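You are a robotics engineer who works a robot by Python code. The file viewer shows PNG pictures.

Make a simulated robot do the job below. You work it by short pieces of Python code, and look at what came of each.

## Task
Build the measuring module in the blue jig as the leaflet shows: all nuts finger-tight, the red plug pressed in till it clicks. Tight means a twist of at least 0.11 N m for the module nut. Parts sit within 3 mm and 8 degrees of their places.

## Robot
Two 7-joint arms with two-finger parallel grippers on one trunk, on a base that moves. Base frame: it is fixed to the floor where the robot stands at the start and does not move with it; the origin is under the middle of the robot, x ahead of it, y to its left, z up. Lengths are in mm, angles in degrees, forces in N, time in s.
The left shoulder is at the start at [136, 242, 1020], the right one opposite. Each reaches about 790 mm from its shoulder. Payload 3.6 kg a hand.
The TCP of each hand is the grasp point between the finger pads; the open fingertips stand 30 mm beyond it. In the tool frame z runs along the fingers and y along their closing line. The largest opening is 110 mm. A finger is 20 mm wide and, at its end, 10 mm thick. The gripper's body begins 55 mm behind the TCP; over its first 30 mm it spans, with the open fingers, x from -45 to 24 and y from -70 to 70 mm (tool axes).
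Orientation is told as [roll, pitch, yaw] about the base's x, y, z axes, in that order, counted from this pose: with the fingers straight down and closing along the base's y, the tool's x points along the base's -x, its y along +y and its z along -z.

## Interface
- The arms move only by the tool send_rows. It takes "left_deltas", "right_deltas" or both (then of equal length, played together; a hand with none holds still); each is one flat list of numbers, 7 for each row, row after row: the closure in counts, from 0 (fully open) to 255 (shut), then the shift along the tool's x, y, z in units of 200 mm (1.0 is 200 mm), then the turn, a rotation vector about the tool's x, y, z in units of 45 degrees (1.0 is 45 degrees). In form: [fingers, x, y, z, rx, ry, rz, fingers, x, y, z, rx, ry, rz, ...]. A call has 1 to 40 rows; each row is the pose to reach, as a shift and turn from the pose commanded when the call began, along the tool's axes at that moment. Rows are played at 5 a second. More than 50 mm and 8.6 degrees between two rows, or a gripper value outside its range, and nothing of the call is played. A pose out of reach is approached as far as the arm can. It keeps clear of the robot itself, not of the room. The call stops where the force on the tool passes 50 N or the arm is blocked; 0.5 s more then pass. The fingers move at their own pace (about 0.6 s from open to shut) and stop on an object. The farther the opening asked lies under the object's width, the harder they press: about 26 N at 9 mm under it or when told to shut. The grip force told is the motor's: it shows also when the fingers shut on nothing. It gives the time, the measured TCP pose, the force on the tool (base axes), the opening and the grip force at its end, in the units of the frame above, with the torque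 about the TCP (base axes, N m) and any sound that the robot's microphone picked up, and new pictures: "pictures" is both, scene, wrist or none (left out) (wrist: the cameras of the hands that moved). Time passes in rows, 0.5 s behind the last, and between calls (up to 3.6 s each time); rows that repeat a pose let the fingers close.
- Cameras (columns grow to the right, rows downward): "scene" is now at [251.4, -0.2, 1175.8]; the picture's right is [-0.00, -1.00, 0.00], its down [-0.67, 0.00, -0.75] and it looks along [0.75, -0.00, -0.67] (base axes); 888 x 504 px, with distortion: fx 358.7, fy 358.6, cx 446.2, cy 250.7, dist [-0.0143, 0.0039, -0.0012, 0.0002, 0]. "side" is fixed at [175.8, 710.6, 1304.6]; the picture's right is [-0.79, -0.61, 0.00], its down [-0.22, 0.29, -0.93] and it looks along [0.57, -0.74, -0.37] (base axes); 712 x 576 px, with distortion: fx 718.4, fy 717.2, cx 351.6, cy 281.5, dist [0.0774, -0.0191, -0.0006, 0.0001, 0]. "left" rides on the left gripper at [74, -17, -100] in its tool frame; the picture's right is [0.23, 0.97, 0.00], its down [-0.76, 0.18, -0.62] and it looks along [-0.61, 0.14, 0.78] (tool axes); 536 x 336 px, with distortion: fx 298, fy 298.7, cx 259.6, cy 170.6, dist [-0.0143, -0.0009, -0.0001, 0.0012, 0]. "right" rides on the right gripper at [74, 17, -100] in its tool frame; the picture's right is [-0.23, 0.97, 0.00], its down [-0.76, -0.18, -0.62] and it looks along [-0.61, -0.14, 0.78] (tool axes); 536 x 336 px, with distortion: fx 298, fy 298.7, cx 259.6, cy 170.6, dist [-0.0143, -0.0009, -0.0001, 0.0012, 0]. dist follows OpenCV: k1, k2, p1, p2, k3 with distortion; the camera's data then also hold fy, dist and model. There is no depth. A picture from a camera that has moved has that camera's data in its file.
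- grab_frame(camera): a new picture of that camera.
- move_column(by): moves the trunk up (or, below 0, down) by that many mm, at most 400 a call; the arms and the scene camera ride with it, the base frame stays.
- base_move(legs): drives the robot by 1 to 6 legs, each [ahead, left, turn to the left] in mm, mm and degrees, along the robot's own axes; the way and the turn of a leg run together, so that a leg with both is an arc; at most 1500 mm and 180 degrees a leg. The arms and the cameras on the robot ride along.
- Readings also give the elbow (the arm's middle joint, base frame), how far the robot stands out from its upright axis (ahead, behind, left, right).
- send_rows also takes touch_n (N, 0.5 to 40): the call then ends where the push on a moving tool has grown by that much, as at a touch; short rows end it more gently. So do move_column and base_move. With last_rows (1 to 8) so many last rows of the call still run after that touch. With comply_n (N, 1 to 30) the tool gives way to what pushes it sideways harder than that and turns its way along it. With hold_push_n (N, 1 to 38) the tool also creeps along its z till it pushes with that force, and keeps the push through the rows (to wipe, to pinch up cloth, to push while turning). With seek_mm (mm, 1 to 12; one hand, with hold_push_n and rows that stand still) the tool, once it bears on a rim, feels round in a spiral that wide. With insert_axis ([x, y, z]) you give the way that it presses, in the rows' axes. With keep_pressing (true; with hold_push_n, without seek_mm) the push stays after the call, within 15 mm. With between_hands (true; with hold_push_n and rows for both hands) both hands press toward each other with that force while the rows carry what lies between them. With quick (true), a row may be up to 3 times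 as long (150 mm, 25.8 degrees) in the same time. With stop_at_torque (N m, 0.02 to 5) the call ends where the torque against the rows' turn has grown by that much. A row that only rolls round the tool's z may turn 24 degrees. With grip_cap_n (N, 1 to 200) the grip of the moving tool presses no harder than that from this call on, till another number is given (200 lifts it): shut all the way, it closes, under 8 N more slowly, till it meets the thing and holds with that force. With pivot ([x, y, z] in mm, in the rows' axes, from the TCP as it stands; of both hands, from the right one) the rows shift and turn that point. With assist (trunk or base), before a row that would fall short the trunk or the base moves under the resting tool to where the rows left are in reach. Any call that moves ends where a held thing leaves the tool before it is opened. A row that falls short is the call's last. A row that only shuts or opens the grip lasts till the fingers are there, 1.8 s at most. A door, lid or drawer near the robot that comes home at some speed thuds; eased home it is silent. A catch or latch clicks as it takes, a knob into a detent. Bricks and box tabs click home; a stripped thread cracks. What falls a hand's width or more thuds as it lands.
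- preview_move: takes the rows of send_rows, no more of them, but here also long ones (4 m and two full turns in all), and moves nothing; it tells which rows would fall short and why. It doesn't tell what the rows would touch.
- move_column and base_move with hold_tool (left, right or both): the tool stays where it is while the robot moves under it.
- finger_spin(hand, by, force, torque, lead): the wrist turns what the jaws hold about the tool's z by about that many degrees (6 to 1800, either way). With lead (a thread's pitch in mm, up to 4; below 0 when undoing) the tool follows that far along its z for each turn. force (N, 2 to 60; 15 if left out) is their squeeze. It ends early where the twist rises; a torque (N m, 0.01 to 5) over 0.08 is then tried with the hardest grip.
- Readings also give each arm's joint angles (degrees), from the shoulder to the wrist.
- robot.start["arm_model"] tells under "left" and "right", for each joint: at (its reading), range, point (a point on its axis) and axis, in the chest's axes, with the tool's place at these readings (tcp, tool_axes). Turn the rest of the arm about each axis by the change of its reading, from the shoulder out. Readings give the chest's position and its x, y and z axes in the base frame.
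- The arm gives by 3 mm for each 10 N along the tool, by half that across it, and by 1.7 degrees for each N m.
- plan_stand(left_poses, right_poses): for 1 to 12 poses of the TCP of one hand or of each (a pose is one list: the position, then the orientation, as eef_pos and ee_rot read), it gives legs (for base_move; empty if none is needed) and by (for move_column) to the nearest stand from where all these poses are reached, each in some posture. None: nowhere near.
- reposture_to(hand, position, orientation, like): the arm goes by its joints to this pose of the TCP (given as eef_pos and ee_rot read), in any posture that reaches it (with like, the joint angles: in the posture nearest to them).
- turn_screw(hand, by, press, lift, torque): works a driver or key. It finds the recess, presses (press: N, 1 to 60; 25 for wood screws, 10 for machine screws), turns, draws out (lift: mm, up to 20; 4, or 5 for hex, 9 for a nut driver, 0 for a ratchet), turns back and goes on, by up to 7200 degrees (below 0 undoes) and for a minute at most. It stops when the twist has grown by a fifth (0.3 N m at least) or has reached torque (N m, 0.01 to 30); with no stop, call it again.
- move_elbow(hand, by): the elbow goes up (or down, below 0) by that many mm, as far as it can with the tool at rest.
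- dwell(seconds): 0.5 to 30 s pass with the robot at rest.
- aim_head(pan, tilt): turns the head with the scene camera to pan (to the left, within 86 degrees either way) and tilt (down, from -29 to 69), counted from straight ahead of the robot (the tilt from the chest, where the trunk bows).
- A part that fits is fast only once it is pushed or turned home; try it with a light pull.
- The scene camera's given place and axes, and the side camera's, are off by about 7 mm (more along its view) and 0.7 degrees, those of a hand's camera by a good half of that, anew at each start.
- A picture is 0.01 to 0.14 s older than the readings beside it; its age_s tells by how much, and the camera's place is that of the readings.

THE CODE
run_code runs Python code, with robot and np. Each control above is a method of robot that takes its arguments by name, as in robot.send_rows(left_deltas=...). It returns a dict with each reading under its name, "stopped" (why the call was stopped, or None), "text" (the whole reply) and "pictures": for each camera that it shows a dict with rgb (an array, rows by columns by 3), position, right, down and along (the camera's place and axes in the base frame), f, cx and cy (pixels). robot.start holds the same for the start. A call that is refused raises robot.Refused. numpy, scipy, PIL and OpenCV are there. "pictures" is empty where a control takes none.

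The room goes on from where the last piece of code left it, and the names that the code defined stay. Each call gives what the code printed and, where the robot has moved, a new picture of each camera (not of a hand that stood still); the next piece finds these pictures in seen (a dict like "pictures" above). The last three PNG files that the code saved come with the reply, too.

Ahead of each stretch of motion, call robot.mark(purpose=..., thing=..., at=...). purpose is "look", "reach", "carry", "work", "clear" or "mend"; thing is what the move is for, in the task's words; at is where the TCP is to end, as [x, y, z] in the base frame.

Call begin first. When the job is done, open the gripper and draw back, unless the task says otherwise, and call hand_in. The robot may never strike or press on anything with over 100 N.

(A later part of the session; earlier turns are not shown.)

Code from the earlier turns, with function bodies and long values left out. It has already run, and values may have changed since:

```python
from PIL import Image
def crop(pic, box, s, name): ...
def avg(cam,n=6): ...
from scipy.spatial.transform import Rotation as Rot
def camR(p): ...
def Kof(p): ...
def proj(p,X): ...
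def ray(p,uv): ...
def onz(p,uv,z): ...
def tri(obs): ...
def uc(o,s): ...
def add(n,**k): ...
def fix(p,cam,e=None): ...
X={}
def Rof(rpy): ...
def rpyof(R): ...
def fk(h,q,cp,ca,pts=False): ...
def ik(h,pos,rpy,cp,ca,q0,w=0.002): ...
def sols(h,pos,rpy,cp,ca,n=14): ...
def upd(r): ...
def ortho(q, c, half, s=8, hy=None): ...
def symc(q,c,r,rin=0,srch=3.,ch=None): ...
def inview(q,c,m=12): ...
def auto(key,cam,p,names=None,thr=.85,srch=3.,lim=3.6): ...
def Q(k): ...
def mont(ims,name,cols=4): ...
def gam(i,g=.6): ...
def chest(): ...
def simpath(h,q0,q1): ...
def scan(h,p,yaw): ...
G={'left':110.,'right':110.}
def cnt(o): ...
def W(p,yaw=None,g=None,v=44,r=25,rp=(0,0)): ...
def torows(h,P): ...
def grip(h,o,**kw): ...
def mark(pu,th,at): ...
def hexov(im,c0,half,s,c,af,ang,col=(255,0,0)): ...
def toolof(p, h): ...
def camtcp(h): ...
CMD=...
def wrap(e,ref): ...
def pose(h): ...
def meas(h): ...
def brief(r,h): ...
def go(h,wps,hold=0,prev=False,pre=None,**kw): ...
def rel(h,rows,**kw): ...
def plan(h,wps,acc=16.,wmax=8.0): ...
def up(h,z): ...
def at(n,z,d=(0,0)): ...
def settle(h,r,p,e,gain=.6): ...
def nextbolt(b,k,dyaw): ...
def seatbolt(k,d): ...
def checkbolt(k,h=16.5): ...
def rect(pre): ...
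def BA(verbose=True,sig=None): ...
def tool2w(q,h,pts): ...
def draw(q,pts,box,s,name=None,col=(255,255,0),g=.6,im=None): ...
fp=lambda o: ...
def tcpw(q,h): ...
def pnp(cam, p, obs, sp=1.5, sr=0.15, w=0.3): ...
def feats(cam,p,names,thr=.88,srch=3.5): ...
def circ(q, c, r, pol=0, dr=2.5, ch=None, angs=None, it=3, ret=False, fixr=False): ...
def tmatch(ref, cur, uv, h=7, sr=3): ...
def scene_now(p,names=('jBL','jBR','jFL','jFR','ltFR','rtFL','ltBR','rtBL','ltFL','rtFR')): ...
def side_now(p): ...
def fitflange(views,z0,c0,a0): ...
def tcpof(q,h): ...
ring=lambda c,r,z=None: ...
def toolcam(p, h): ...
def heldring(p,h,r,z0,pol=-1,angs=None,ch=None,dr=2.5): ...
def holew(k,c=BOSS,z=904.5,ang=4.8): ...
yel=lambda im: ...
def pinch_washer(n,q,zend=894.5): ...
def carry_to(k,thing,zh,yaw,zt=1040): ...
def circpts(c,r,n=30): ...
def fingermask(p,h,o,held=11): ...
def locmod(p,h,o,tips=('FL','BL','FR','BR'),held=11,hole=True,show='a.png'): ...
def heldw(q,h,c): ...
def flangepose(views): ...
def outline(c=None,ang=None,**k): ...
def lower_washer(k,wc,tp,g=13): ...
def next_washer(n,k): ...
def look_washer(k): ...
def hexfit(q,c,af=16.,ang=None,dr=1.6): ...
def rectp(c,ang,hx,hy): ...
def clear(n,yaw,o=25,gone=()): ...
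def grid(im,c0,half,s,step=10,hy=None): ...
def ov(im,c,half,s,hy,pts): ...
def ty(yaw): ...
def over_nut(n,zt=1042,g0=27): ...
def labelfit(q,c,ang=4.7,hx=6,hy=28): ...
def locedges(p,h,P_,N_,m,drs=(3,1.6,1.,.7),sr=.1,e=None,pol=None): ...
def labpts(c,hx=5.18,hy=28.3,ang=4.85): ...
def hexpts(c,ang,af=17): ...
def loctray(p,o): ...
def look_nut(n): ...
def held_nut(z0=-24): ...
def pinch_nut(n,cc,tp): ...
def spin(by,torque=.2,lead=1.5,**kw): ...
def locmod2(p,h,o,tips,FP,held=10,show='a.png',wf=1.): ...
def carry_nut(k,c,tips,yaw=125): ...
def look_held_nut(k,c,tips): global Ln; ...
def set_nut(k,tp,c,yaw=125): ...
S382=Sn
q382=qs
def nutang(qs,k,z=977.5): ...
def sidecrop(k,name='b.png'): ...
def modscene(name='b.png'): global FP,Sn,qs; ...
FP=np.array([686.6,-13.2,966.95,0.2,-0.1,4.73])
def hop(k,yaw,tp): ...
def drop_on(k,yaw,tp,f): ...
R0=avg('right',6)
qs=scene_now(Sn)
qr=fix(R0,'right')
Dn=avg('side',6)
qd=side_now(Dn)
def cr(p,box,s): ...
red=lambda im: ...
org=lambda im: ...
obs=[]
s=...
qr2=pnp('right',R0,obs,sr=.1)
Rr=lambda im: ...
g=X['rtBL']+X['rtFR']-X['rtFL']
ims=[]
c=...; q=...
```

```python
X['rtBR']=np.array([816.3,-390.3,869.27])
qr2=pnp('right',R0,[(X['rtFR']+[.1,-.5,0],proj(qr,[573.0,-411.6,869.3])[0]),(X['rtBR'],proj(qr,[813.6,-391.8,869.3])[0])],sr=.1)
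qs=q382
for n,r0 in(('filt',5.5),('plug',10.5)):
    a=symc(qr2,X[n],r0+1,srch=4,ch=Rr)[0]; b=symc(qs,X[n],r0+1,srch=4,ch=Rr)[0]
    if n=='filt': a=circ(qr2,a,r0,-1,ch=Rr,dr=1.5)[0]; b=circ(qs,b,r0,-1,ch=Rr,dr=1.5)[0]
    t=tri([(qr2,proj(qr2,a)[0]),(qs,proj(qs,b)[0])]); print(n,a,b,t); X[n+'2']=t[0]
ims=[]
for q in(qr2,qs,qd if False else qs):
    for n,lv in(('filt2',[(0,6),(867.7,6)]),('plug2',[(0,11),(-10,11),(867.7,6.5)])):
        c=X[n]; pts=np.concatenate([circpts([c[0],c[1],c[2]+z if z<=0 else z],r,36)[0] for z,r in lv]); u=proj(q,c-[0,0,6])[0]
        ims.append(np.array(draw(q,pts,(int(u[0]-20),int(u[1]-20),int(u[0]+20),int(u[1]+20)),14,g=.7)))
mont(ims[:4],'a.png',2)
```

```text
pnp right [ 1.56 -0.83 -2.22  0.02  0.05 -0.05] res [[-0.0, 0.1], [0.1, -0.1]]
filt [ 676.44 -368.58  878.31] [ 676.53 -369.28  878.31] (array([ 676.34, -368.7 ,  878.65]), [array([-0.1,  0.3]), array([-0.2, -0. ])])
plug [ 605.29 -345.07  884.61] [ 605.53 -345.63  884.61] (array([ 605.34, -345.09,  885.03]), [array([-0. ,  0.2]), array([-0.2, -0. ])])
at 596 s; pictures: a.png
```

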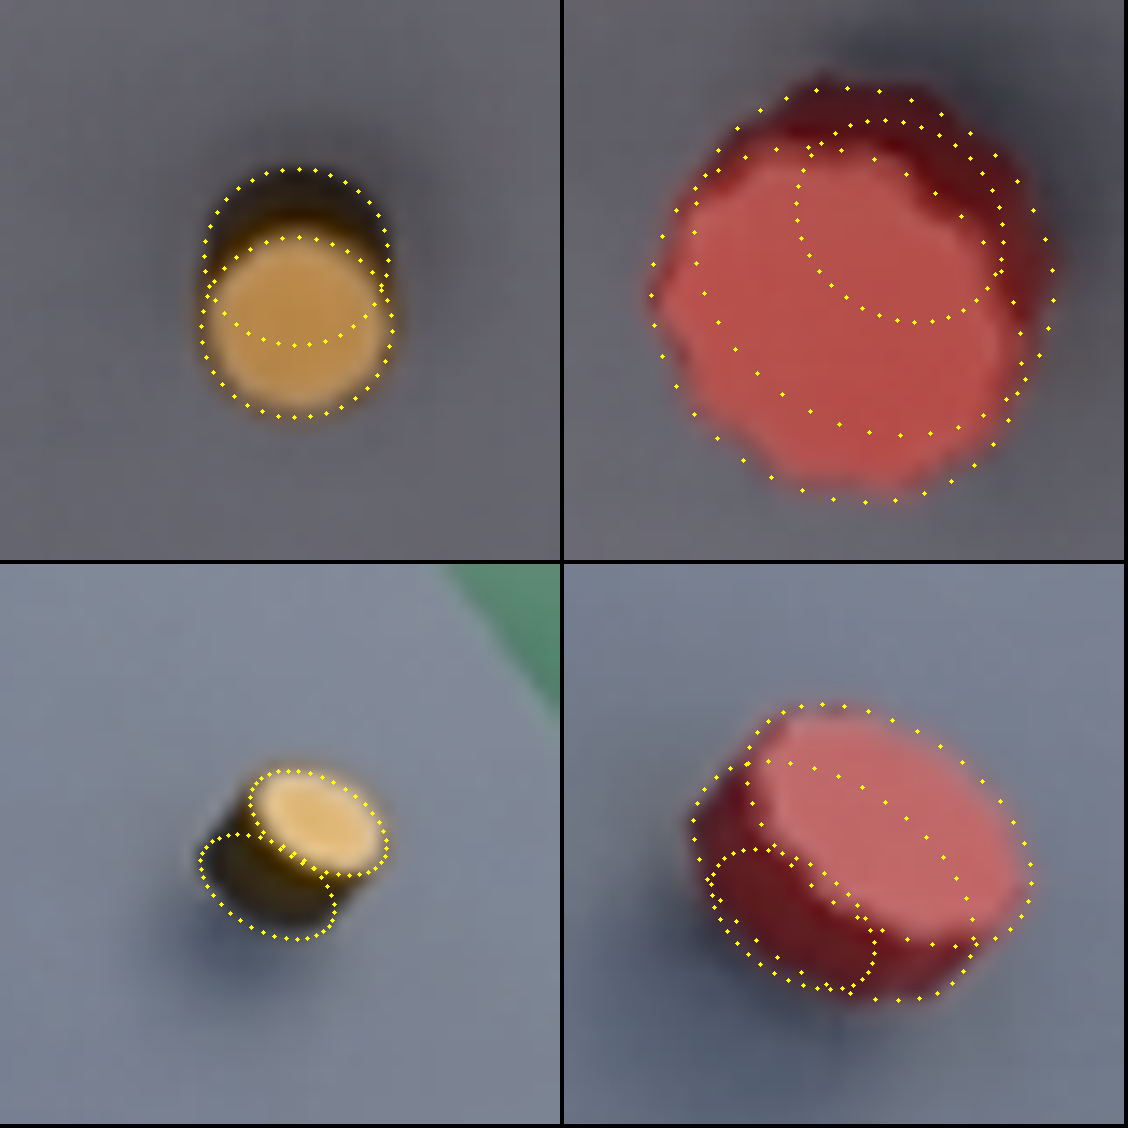

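```python
print(pose('left'),pose('right'),G)
CMD['left'][1]=wrap(CMD['left'][1],[0,0,172])
mark('clear','nut',[650,240,1060])
go('left',[W(up('left',1004),None,27,v=2,r=0),W(up('left',1040),None,30,r=25,v=25),W([650,240,1060],160,30)],pre=27)
FI=X['filt2'].copy(); YR=-85.3
mark('reach','filter',[FI[0],FI[1],904])
go('right',[W([FI[0],FI[1],965],YR,24,r=40),W([FI[0],FI[1],918],YR,24,v=25)])
Rn=avg('right',6); q=fix(Rn,'right'); print(tcpw(q,'right'),circ(q,FI,5.5,-1,ch=Rr,dr=3))
Image.fromarray(np.clip(Rn['rgb'],0,255).astype(np.uint8)).resize((1072,672),Image.LANCZOS).save('a.png')
```

```text
(array([ 707.91,  -39.59, 1000.23]), array([  0.06,  -0.16, 172.49])) (array([ 676.93, -330.63, 1028.56]), array([ -0.03,   0.04, -85.2 ])) {'left': 0, 'right': np.float64(30.0)}
t=599.7 left pos [648.7, 242.5, 1061.6] rot [0.4, 0.2, 160.1] F [-0.4, -0.1, -0.8] T [0.02, 0.0, 0.01] open 29.8 grip 0.1 q [134, 59, -108, 115, -107, 113, -3] stopped=None
   cmd [ 650.  240. 1060.] read-cmd [-1.3  2.5  1.6] cam-cmd [0.12 2.62 1.17] rot [0.27 0.21 0.03]
t=601.3 right pos [675.6, -368.5, 916.9] rot [-0.2, 0.0, -85.4] F [0.1, 0.2, -0.6] T [0.01, 0.0, 0.0] open 25.1 grip 0.0 q [112, 65, -108, 111, -118, 96, -79] stopped=None
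   cmd [ 676.34 -368.7   918.  ] read-cmd [-0.74  0.2  -1.1 ] cam-cmd [ 0.32 -0.13 -1.59] rot [-0.12  0.   -0.08]
(array([ 677.44, -369.11,  916.41]), array([ -0.05,   0.01, -85.36])) (array([ 676.05, -368.88,  878.65]), np.float64(5.576844779023954), np.float64(0.8333333333333334))
at 601 s; pictures: scene, right, left, side, a.png
```

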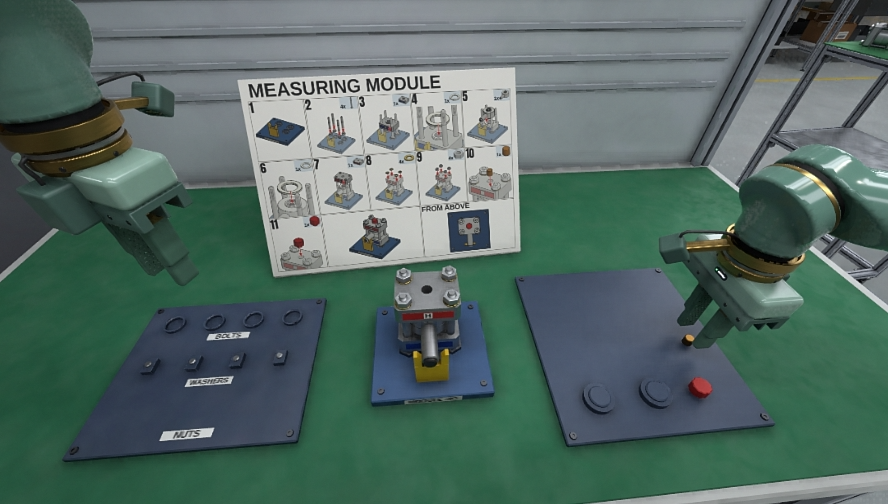

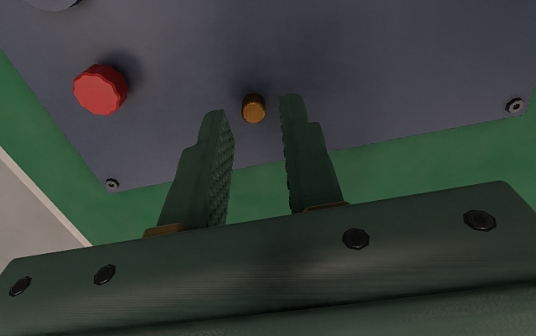

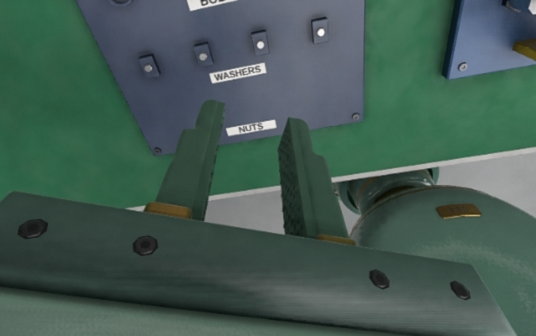

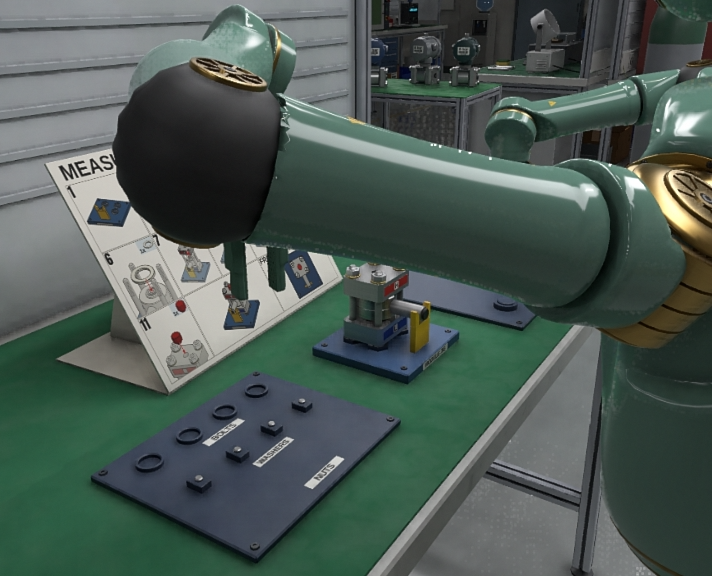

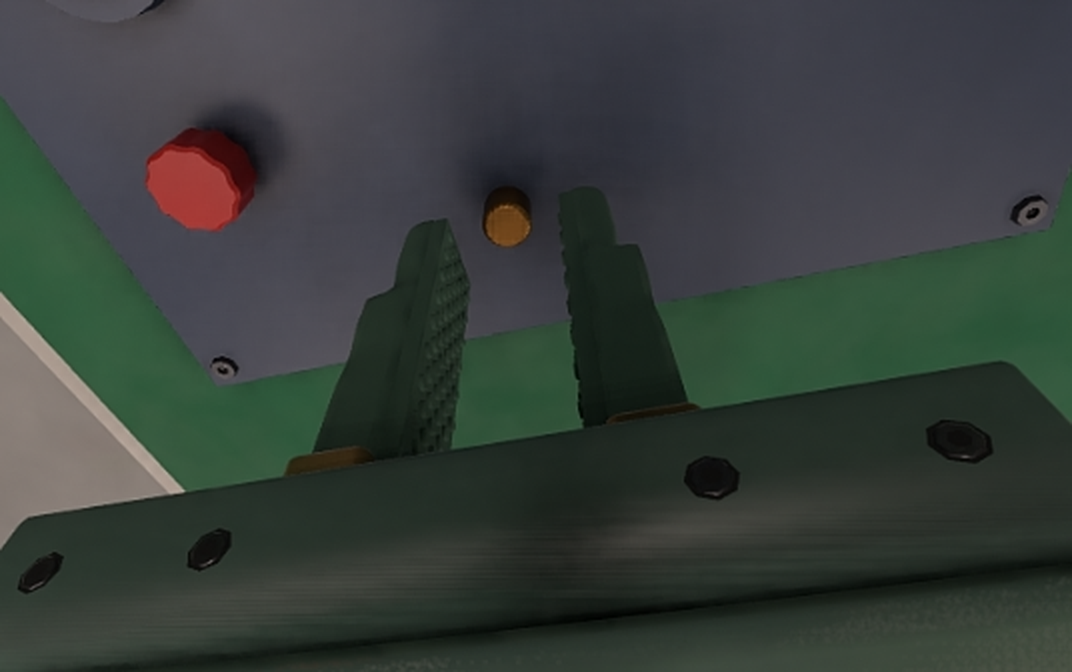

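```python
R1=Rn
def locR(p,show=None,r=3.7):
    q=fix(p,'right'); obs=[]; ims=[]
    for n,off in(('rtFR',[.1,-.5,0]),('rtBR',[0,0,0]),('rtFL',[0,0,0]),('rtBL',[0,0,0])):
        u=proj(q,X[n])[0]
        if not(8<u[0]<528 and 8<u[1]<328) or (X[n]-q['position'])@q['along']<20 or fingermask(p,'right',G['right'] or 15,0)[int(u[1]),int(u[0])]: continue
        best=max((circ(q,X[n]+[a,b,0],r,-1,dr=1.5) for a in(-2,0,2) for b in(-2,0,2)),key=lambda t:t[2]-abs(t[1]-r))
        c=best[0]; print(n,best); obs.append((X[n]+off,proj(q,c)[0]))
        ims.append(ov(grid(gam(ortho(q,X[n],12,20),.7),X[n],12,20),X[n],12,20,12,circpts(c,best[1],24)[0][:,:2]))
    if show: mont(ims,show,2)
    return pnp('right',p,obs,sr=.08)
q=locR(R1,'b.png'); tp=tcpw(q,'right'); print(tp)
cf=circ(q,FI,5.5,-1,ch=Rr,dr=2); print(cf)
qa=locR(R0); ca=circ(qa,FI,5.5,-1,ch=Rr,dr=2); print(ca)
b=circ(q382,FI,5.5,-1,ch=Rr,dr=1.5)[0]
t=tri([(q,proj(q,cf[0])[0]),(qa,proj(qa,ca[0])[0]),(q382,proj(q382,b)[0])]); print(t)
c=t[0]; pts=np.concatenate([circpts([c[0],c[1],z],r,36)[0] for z,r in((c[2],5.5),(867.7,6))]); u=proj(q,c-[0,0,6])[0]
im=draw(q,pts,(int(u[0]-25),int(u[1]-25),int(u[0]+25),int(u[1]+25)),16,'a.png',g=.5)
```

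```text
rtFR (array([ 574.73, -411.01,  869.3 ]), np.float64(3.4880969273379727), np.float64(0.7))
rtBR (array([ 815.07, -390.76,  869.27]), np.float64(3.6093671178678184), np.float64(0.8666666666666667))
pnp right [ 0.29 -0.28 -1.34  0.    0.01 -0.  ] res [[-0.0, 0.0], [0.0, -0.0]]
(array([ 677.9 , -368.1 ,  917.28]), array([ -0.05,   0.01, -85.36]))
(array([ 676.42, -368.32,  878.65]), np.float64(5.612657016786744), np.float64(0.8333333333333334))
rtFR (array([ 572.65, -412.08,  869.3 ]), np.float64(3.4778859282616743), np.float64(0.7666666666666667))
rtBR (array([ 813.8 , -391.65,  869.27]), np.float64(3.516378550166382), np.float64(0.9333333333333333))
pnp right [ 1.7  -1.07 -1.67  0.02  0.03  0.01] res [[-0.0, -0.0], [0.1, -0.0]]
(array([ 676.56, -368.33,  878.65]), np.float64(5.49257134203571), np.float64(0.9))
(array([ 676.4 , -368.58,  878.58]), [array([0. , 0.4]), array([-0.1,  0.3]), array([-0.4, -0. ])])
at 601 s; pictures: b.png, a.png
```

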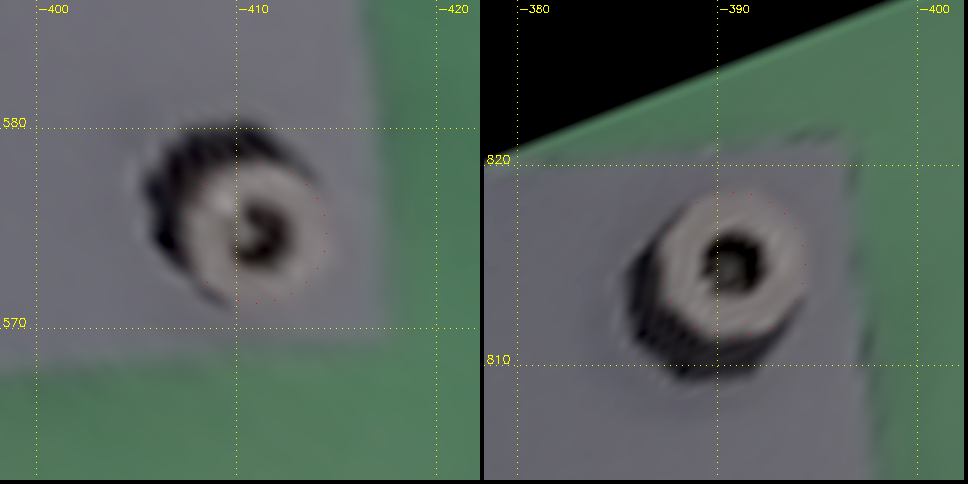

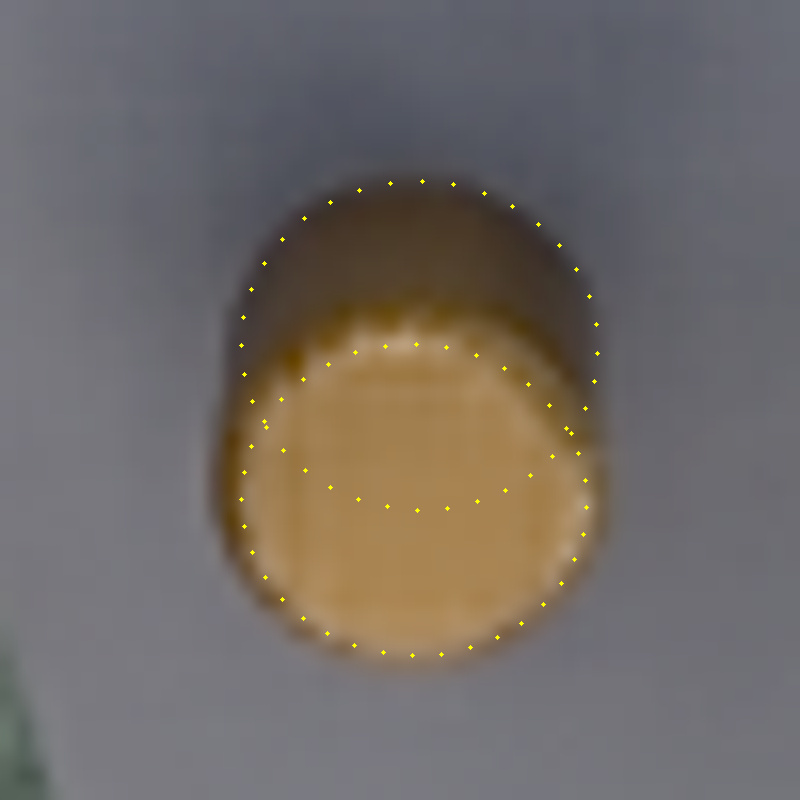

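```python
FI=np.array([676.4,-368.45,878.6]); CMD['right'][0]=tp[0].copy()
r=go('right',[W([FI[0],FI[1],910],YR,24,v=4,r=1),W([FI[0],FI[1],903.5],YR,24,v=3)],touch_n=3)
if not r['stopped']:
    r=grip('right',0)
    Rn=avg('right',6); R2=Rn; q=locR(Rn); tp=tcpw(q,'right'); print(tp)
    cf=circ(q,FI,5.5,-1,ch=Rr,dr=2); print(cf)
    Rw=Rot.from_euler('xyz',tp[1],degrees=True).as_matrix(); c_f=Rw.T@(cf[0]-tp[0]); print('in hand',c_f)
    c=cf[0]; pts=np.concatenate([circpts([c[0],c[1],z],r,36)[0] for z,r in((c[2],5.5),(868.5,6.3))]); u=proj(q,c-[0,0,6])[0]
    im=draw(q,pts,(int(u[0]-35),int(u[1]-30),int(u[0]+35),int(u[1]+30)),14,'a.png',g=.5)
```

```text
t=602.8 right pos [676.6, -368.8, 903.7] rot [-0.1, 0.0, -85.4] F [-0.4, 0.2, -0.3] T [0.0, -0.01, -0.01] open 25.1 grip 0.0 q [110, 65, -109, 110, -118, 94, -78] stopped=None
   cmd [ 676.4  -368.45  903.5 ] read-cmd [ 0.2  -0.35  0.2 ] cam-cmd [-0.54  1.03  0.04] rot [-0.1   0.03 -0.12]
t=603.3 right pos [676.1, -368.8, 903.2] rot [-0.2, 0.0, -85.3] F [0.1, 0.8, -0.2] T [0.02, 0.0, -0.02] open 11.3 grip 25.9 q [110, 65, -109, 110, -118, 94, -78] stopped=None
   cmd [ 676.3  -368.24  903.57] read-cmd [-0.2  -0.56 -0.37] cam-cmd [-0.97  0.83 -0.43] rot [-0.12  0.02 -0.01]
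rtFR (array([ 573.81, -409.8 ,  869.3 ]), np.float64(3.385676214934037), np.float64(0.7))
rtFL (array([ 554.39, -179.66,  869.27]), np.float64(3.4146867604223643), np.float64(0.21666666666666667))
pnp right [ 1.3   0.51 -0.56  0.01  0.01 -0.01] res [[0.0, 0.0], [-0.1, 0.1]]
(array([ 677.41, -367.92,  903.88]), array([ -0.13,   0.08, -85.41]))
(array([ 676.1 , -368.62,  878.6 ]), np.float64(5.4659673347731506), np.float64(0.38333333333333336))
in hand [  0.62  -1.3  -25.29]
at 603 s; pictures: scene, right, side, a.png
```

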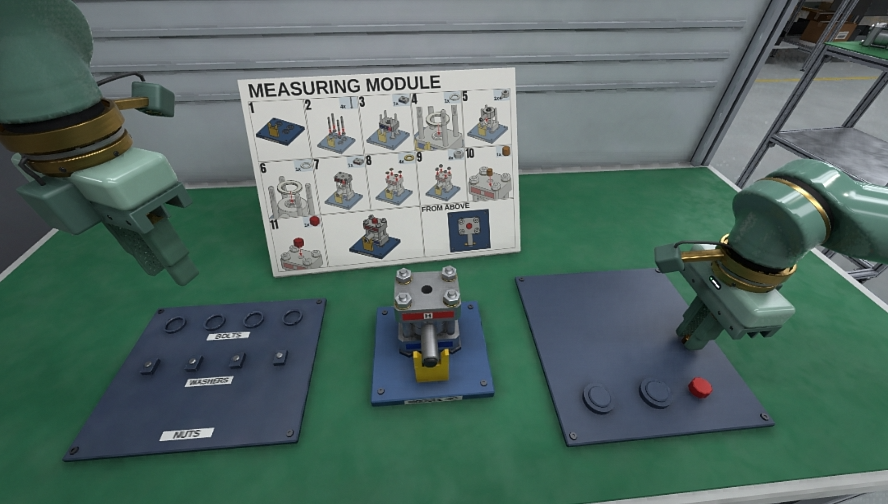

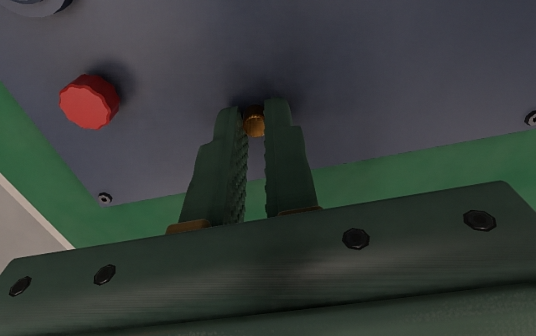

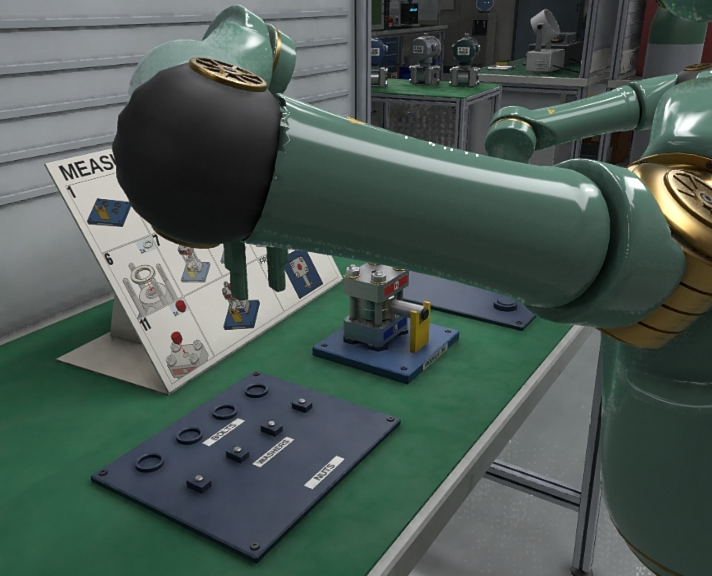

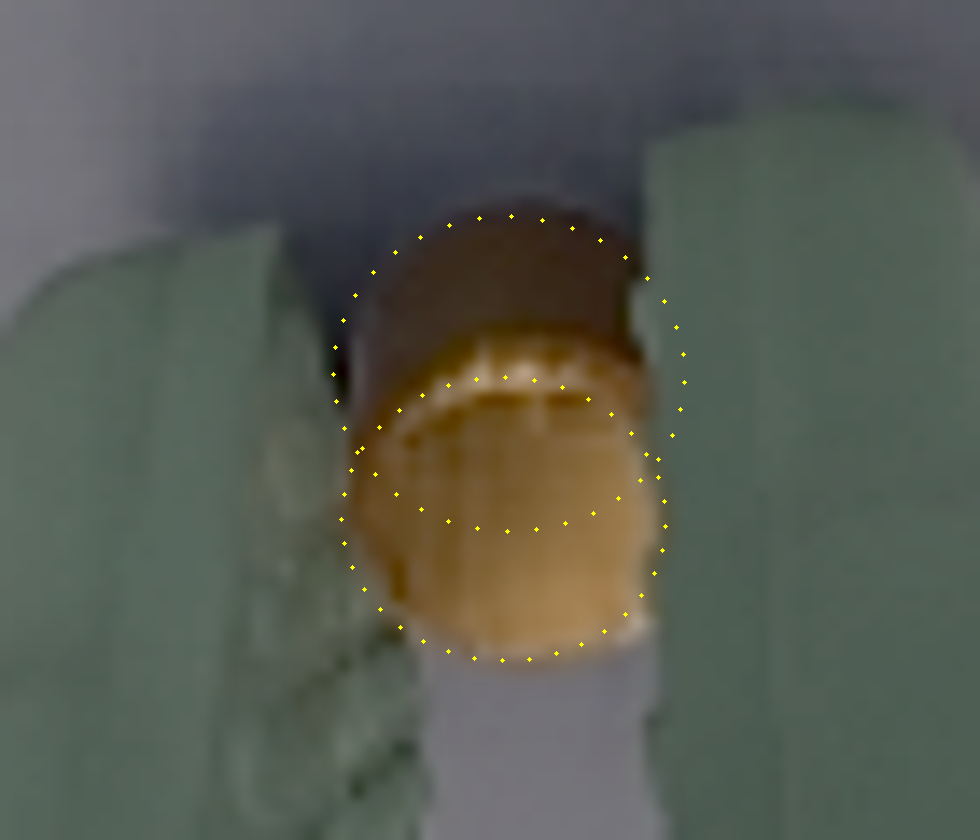

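```python
qt=toolcam(R2,'right')
org=lambda im: im[...,0]-im[...,2]
print('far top',circ(qt,[.6,-.5,-25.6],5.7,-1,ch=org,dr=1.5,angs=np.arange(-48,49,3),fixr=True))
print('near bottom',circ(qt,[.6,-.5,-35.4],6.2,-1,ch=org,dr=1.5,angs=np.arange(135,226,3),fixr=True))
print('near top',circ(qt,[.6,-.5,-26.2],6.2,-1,ch=Rr,dr=1.2,angs=np.arange(130,231,3),fixr=True))
# same fits on the hover picture, where the true centre is known
q1=locR(R1); A0=-85.3
print('H far top',circ(q1,FI-[0,0,.3],5.7,-1,ch=org,dr=1.5,angs=A0+np.arange(-48,49,3),fixr=True))
print('H near bottom',circ(q1,[FI[0],FI[1],868.5],6.2,-1,ch=org,dr=1.5,angs=A0+np.arange(135,226,3),fixr=True))
print('H near top',circ(q1,FI-[0,0,.9],6.2,-1,ch=Rr,dr=1.2,angs=A0+np.arange(130,231,3),fixr=True))
print('H full',circ(q1,FI-[0,0,.9],6.2,-1,ch=org,dr=1.2,angs=A0+np.arange(-100,101,3)))
mont([grid(gam(ortho(qt,[0,0,z],14,24),.5),[0,0,z],14,24) for z in(-25.3,-35.4)],'a.png',2)
```

```text
far top (array([  0.78,  -0.71, -25.6 ]), 5.7, np.float64(0.8787878787878788))
near bottom (array([  0.47,  -0.56, -35.4 ]), 6.2, np.float64(0.967741935483871))
near top (array([  1.51,  -0.5 , -26.2 ]), 6.2, np.float64(0.7647058823529411))
rtFR (array([ 574.73, -411.01,  869.3 ]), np.float64(3.4880969273379727), np.float64(0.7))
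rtBR (array([ 815.07, -390.76,  869.27]), np.float64(3.6093671178678184), np.float64(0.8666666666666667))
pnp right [ 0.29 -0.28 -1.34  0.    0.01 -0.  ] res [[-0.0, 0.0], [0.0, -0.0]]
H far top (array([ 676.27, -368.67,  878.3 ]), 5.7, np.float64(1.0))
H near bottom (array([ 676.09, -368.36,  868.5 ]), 6.2, np.float64(0.8709677419354839))
H near top (array([ 676.74, -369.24,  877.7 ]), 6.2, np.float64(0.8235294117647058))
H full (array([ 676.28, -368.84,  877.7 ]), np.float64(5.853175504073575), np.float64(1.0))
at 603 s; pictures: a.png
```

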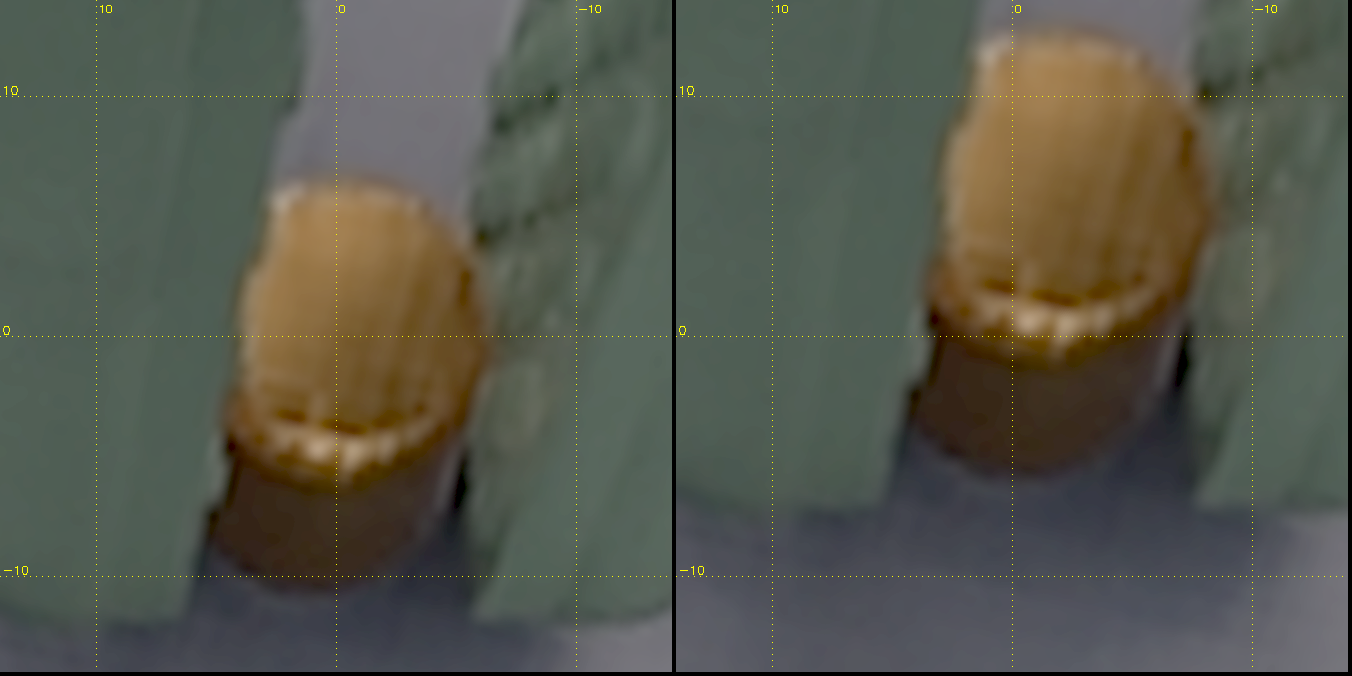

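```python
c_f=np.array([.5,-.5,-36.2]); RzR=Rot.from_euler('z',YR,degrees=True).as_matrix()[:2,:2]
pf=FP[:2]-RzR@c_f[:2]
mark('carry','filter',np.r_[pf,998.3])
go('right',[W(up('right',930),YR,r=10,v=20),W([678,-345,1038],YR,r=60,v=40),W(np.r_[pf,1042],YR,r=20),W(np.r_[pf,1009],YR,v=14)])
Rn=avg('right',6); R3=Rn; q=locmod2(Rn,'right',11.3,[],FP,held=6.5); wc,tp=heldw(q,'right',c_f); print(tp,wc,FP[:2]-wc[:2])
qt=toolcam(Rn,'right')
print('far top',circ(qt,[.6,-.5,-25.6],5.7,-1,ch=org,dr=1.5,angs=np.arange(-48,49,3),fixr=True))
print('near bottom',circ(qt,[.6,-.5,-35.4],6.2,-1,ch=org,dr=1.5,angs=np.arange(135,226,3),fixr=True))
pts=np.r_[circpts(FP[:3],6.82,40)[0],circpts(wc+[0,0,.8],6.2,30)[0]]; u=proj(q,wc)[0]
im=draw(q,pts,(int(u[0]-35),int(u[1]-35),int(u[0]+35),int(u[1]+25)),14,'b.png',g=.6)
```

```text
t=607.0 right pos [684.4, -11.9, 1007.8] rot [0.0, 0.0, -85.2] F [0.8, -0.6, -0.5] T [-0.01, -0.05, 0.02] open 11.3 grip 26.0 q [113, 8, -95, 88, -111, 106, -49] stopped=None
   cmd [ 687.06  -12.66 1009.  ] read-cmd [-2.66  0.76 -1.2 ] cam-cmd [-1.71  1.1  -0.65] rot [0.02 0.05 0.08]
locmod [ 0.2   0.37 -0.17 -0.02  0.05 -0.04] n 87 med 0.13
(array([ 686.41,  -12.1 , 1008.73]), array([  0.05,   0.09, -85.18])) [685.99 -12.58 972.53] [ 0.61 -0.62]
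far top (array([  0.61,  -0.69, -25.6 ]), 5.7, np.float64(0.8484848484848485))
near bottom (array([  0.47,  -0.2 , -35.4 ]), 6.2, np.float64(1.0))
at 607 s; pictures: scene, right, side, a.png, b.png
```

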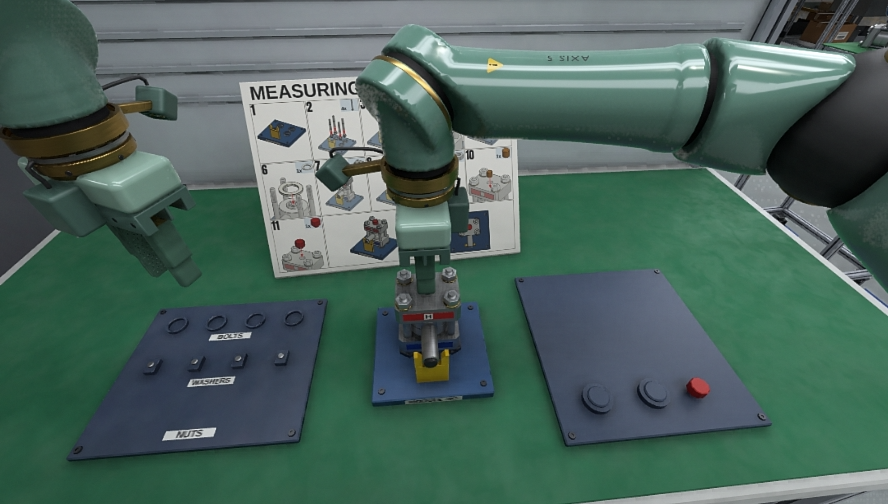

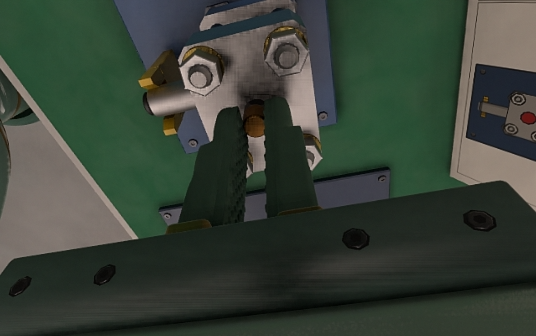

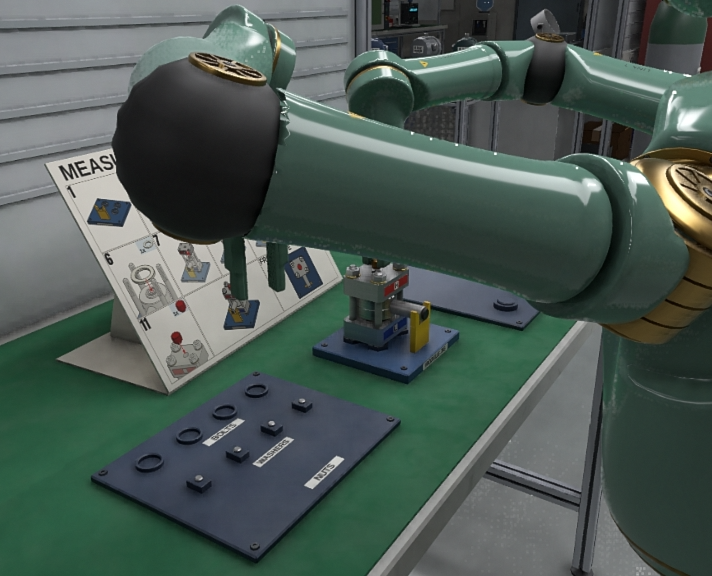

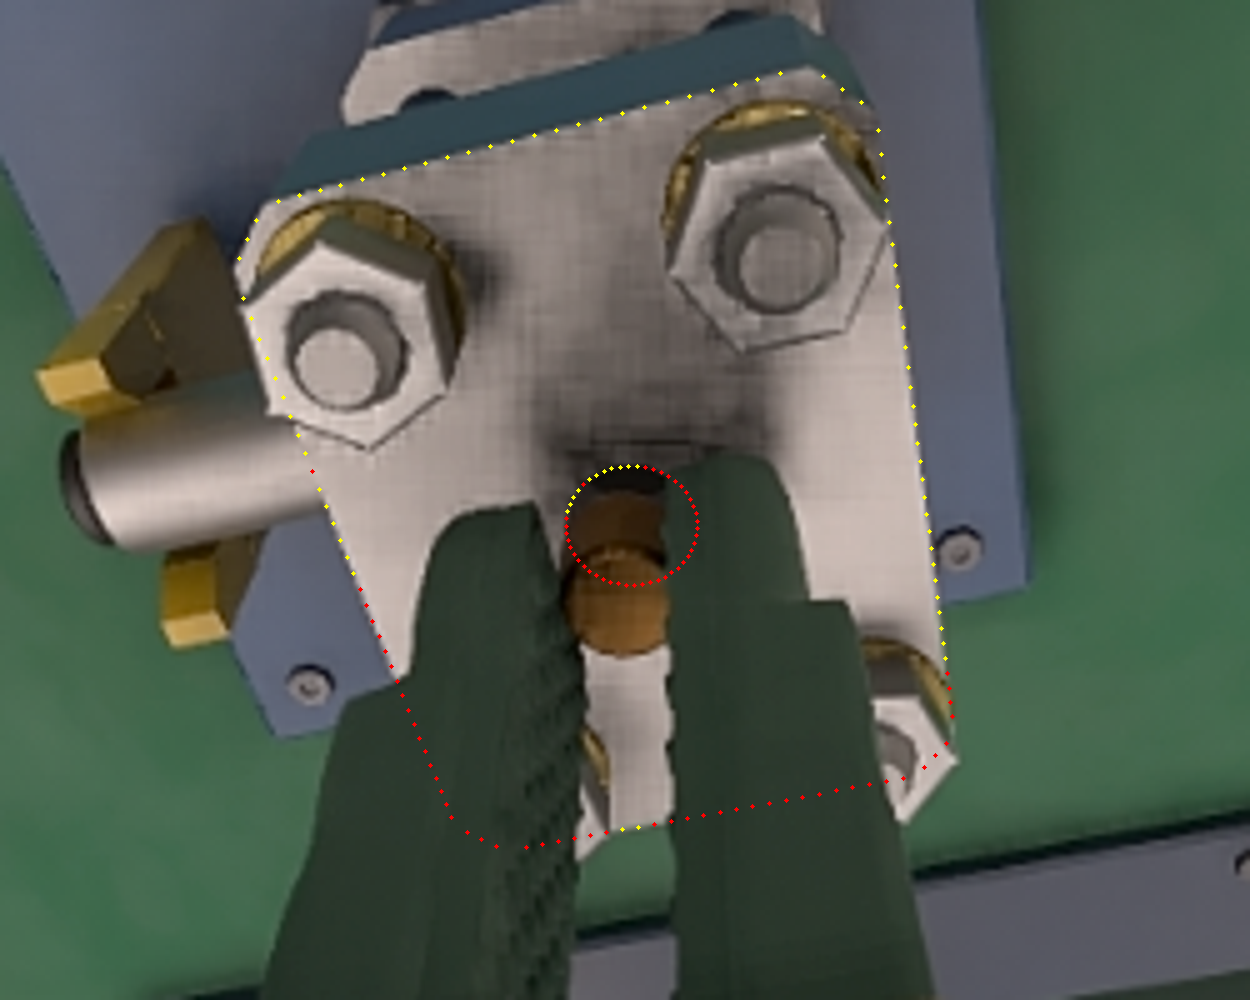

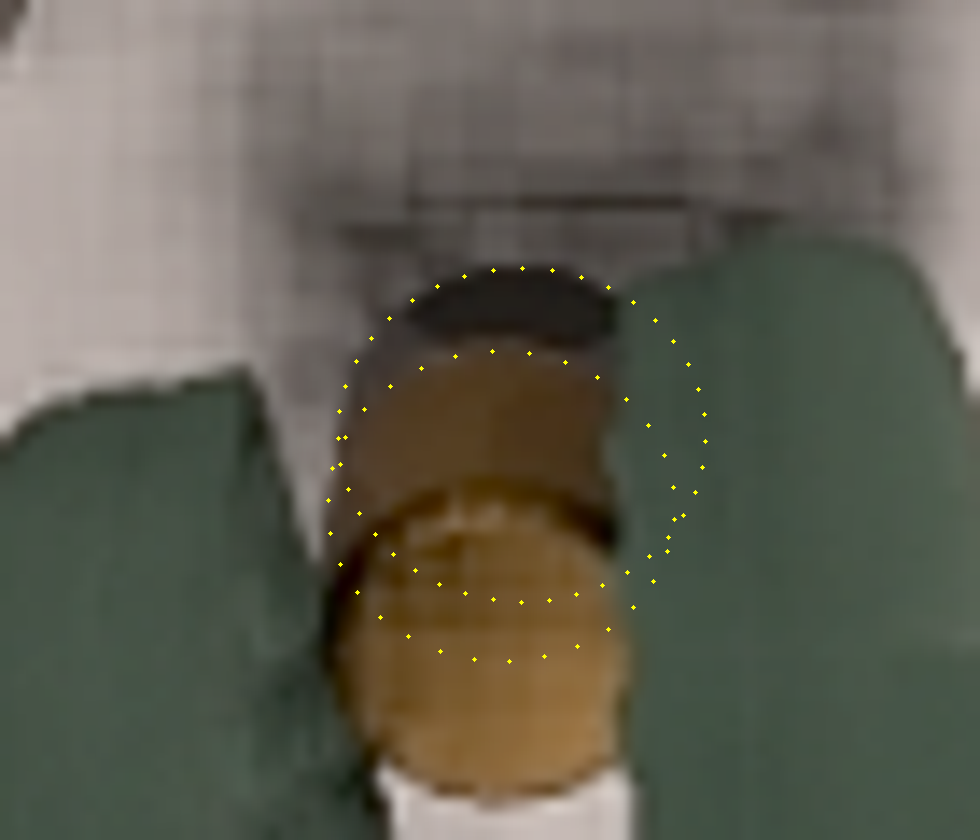

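```python
CMD['right']=[tp[0].copy(),wrap(tp[1],[0,0,YR])]
r=go('right',[W(np.r_[pf,1006],YR,v=2.5,r=.5),W(np.r_[pf,998.3],YR,v=1.4)],touch_n=3)
Rn=avg('right',6); q=locmod2(Rn,'right',11.3,[],FP,held=6.5); wc,tp=heldw(q,'right',c_f); print(tp,wc,FP[:2]-wc[:2])
qt=toolcam(Rn,'right')
print('far top',circ(qt,[.6,-.5,-25.6],5.7,-1,ch=org,dr=1.5,angs=np.arange(-48,49,3),fixr=True))
pts=np.r_[circpts(FP[:3],6.82,40)[0]]; u=proj(q,wc)[0]
im=draw(q,pts,(int(u[0]-35),int(u[1]-25),int(u[0]+35),int(u[1]+35)),14,'b.png',g=.6)
```

```text
t=609.0 right pos [688.2, -13.2, 1000.9] rot [-0.1, 0.0, -85.2] F [-0.7, 0.2, -0.1] T [0.0, 0.03, -0.03] open 11.2 grip 26.0 q [113, 8, -95, 88, -111, 105, -49] stopped=stopped in row 7 (right hand): the force on the tool changed by as much as was asked; the commanded pose now lies on the row's line, as far along as the tool got
   cmd [687.06 -12.66 998.3 ] read-cmd [ 1.14 -0.54  2.6 ] cam-cmd [ 1.21 -1.09  3.04] rot [-0.05  0.02 -0.01]
locmod [-0.92  0.29 -0.65  0.    0.03 -0.13] n 78 med 0.15
(array([ 688.22,  -13.72, 1002.03]), array([ -0.05,   0.06, -85.3 ])) [687.72 -14.23 965.83] [-1.12  1.03]
far top (array([  0.59,  -0.57, -25.6 ]), 5.7, np.float64(0.8181818181818182))
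at 609 s; pictures: scene, right, side, a.png, b.png
```

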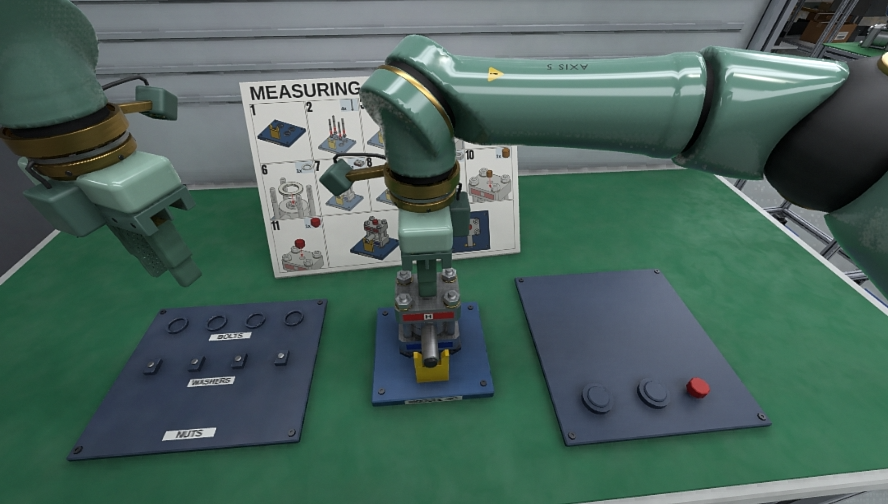

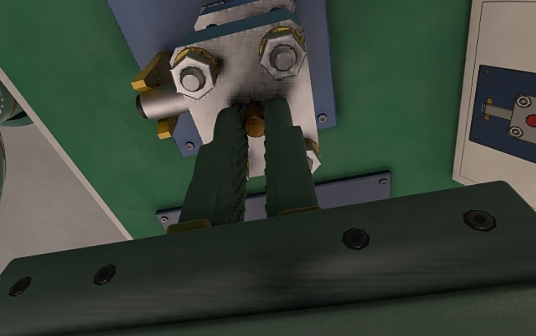

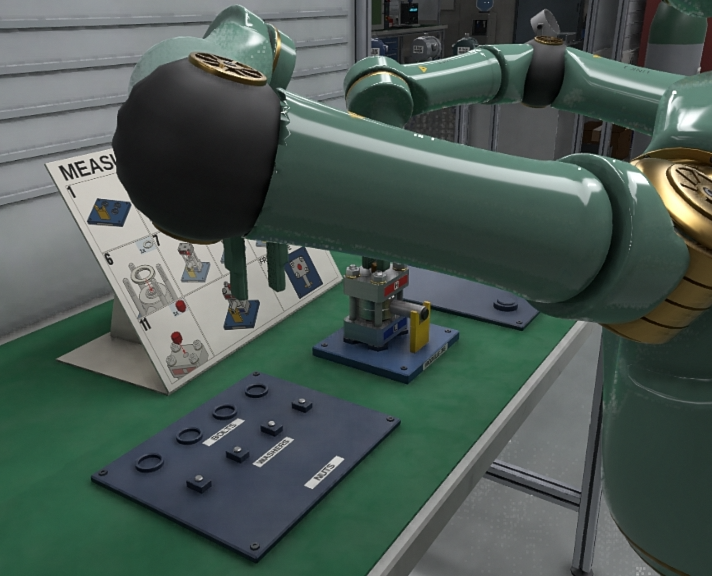

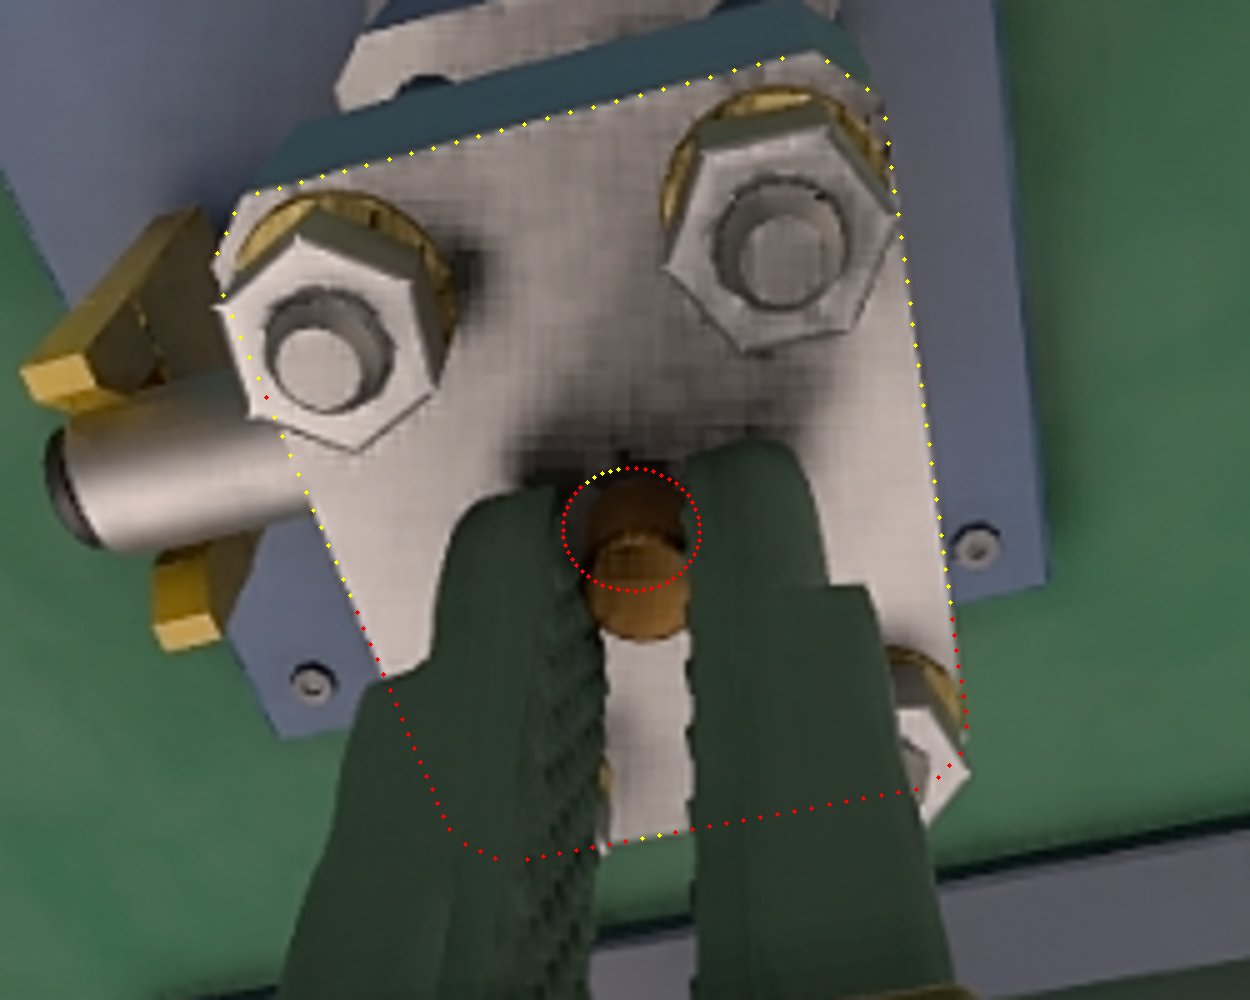

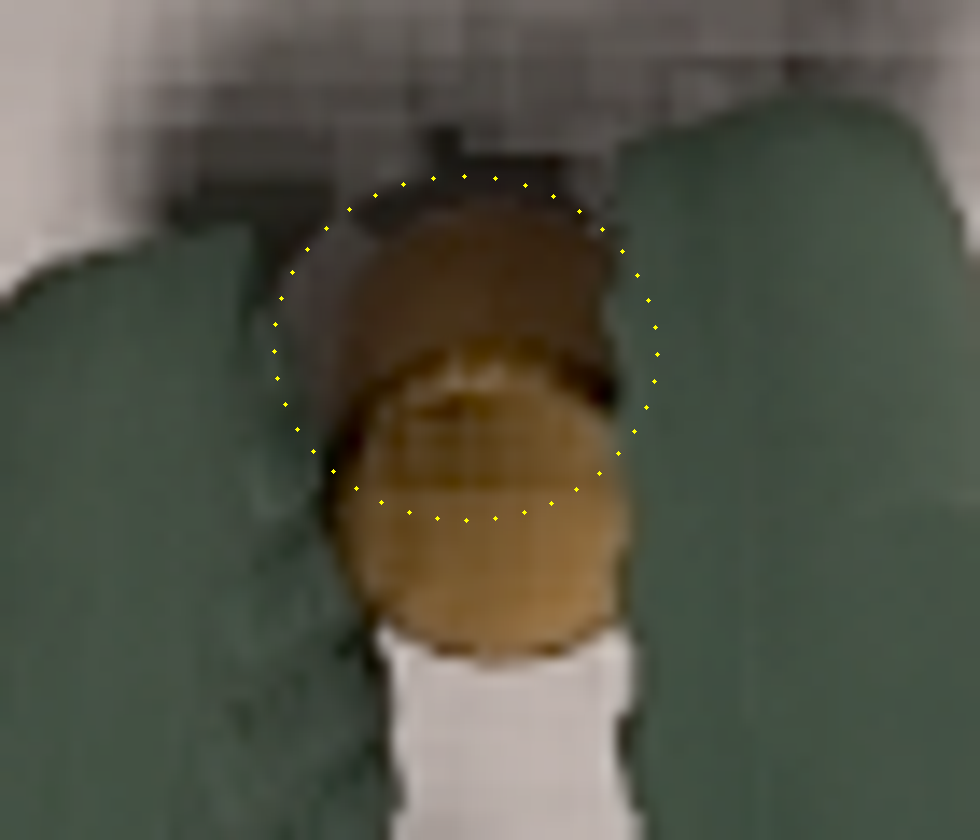

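```python
d=np.array([-1.1,1.0])
r=rel('right',[(0,np.r_[d*.7,.2]),(0,np.r_[d,.2]),(0,np.r_[d,-.4]),(0,np.r_[d,-1.2]),(0,np.r_[d,-2.0]),(0,np.r_[d,-2.8]),(0,np.r_[d,-3.5])],touch_n=5)
Rn=avg('right',6); q=locmod2(Rn,'right',11.3,[],FP,held=6.5); wc,tp=heldw(q,'right',c_f); print(tp,wc,FP[:2]-wc[:2])
qt=toolcam(Rn,'right')
print('far top',circ(qt,[.6,-.5,-25.6],5.7,-1,ch=org,dr=1.5,angs=np.arange(-48,49,3),fixr=True))
pts=np.r_[circpts(FP[:3],6.82,40)[0]]; u=proj(q,wc)[0]
im=draw(q,pts,(int(u[0]-35),int(u[1]-25),int(u[0]+35),int(u[1]+35)),14,'b.png',g=.6)
```

```text
t=610.7 right pos [685.5, -11.5, 996.7] rot [0.0, 0.0, -85.2] F [0.3, -0.5, 0.5] T [-0.01, 0.0, -0.02] open 11.2 grip 25.7 q [112, 8, -95, 88, -112, 105, -48] stopped=None
   cmd [687.14 -12.47 997.62] read-cmd [-1.64  0.97 -0.92] cam-cmd [-0.99 -1.33 -0.03] rot [0.05 0.02 0.07]
locmod [-0.36 -1.19 -0.86  0.01  0.02 -0.02] n 74 med 0.11
(array([686.83, -12.57, 997.51]), array([  0.01,   0.09, -85.25])) [686.37 -13.05 961.31] [ 0.23 -0.15]
far top (array([  0.64,  -0.61, -25.6 ]), 5.7, np.float64(0.8484848484848485))
at 611 s; pictures: scene, right, side, a.png, b.png
```

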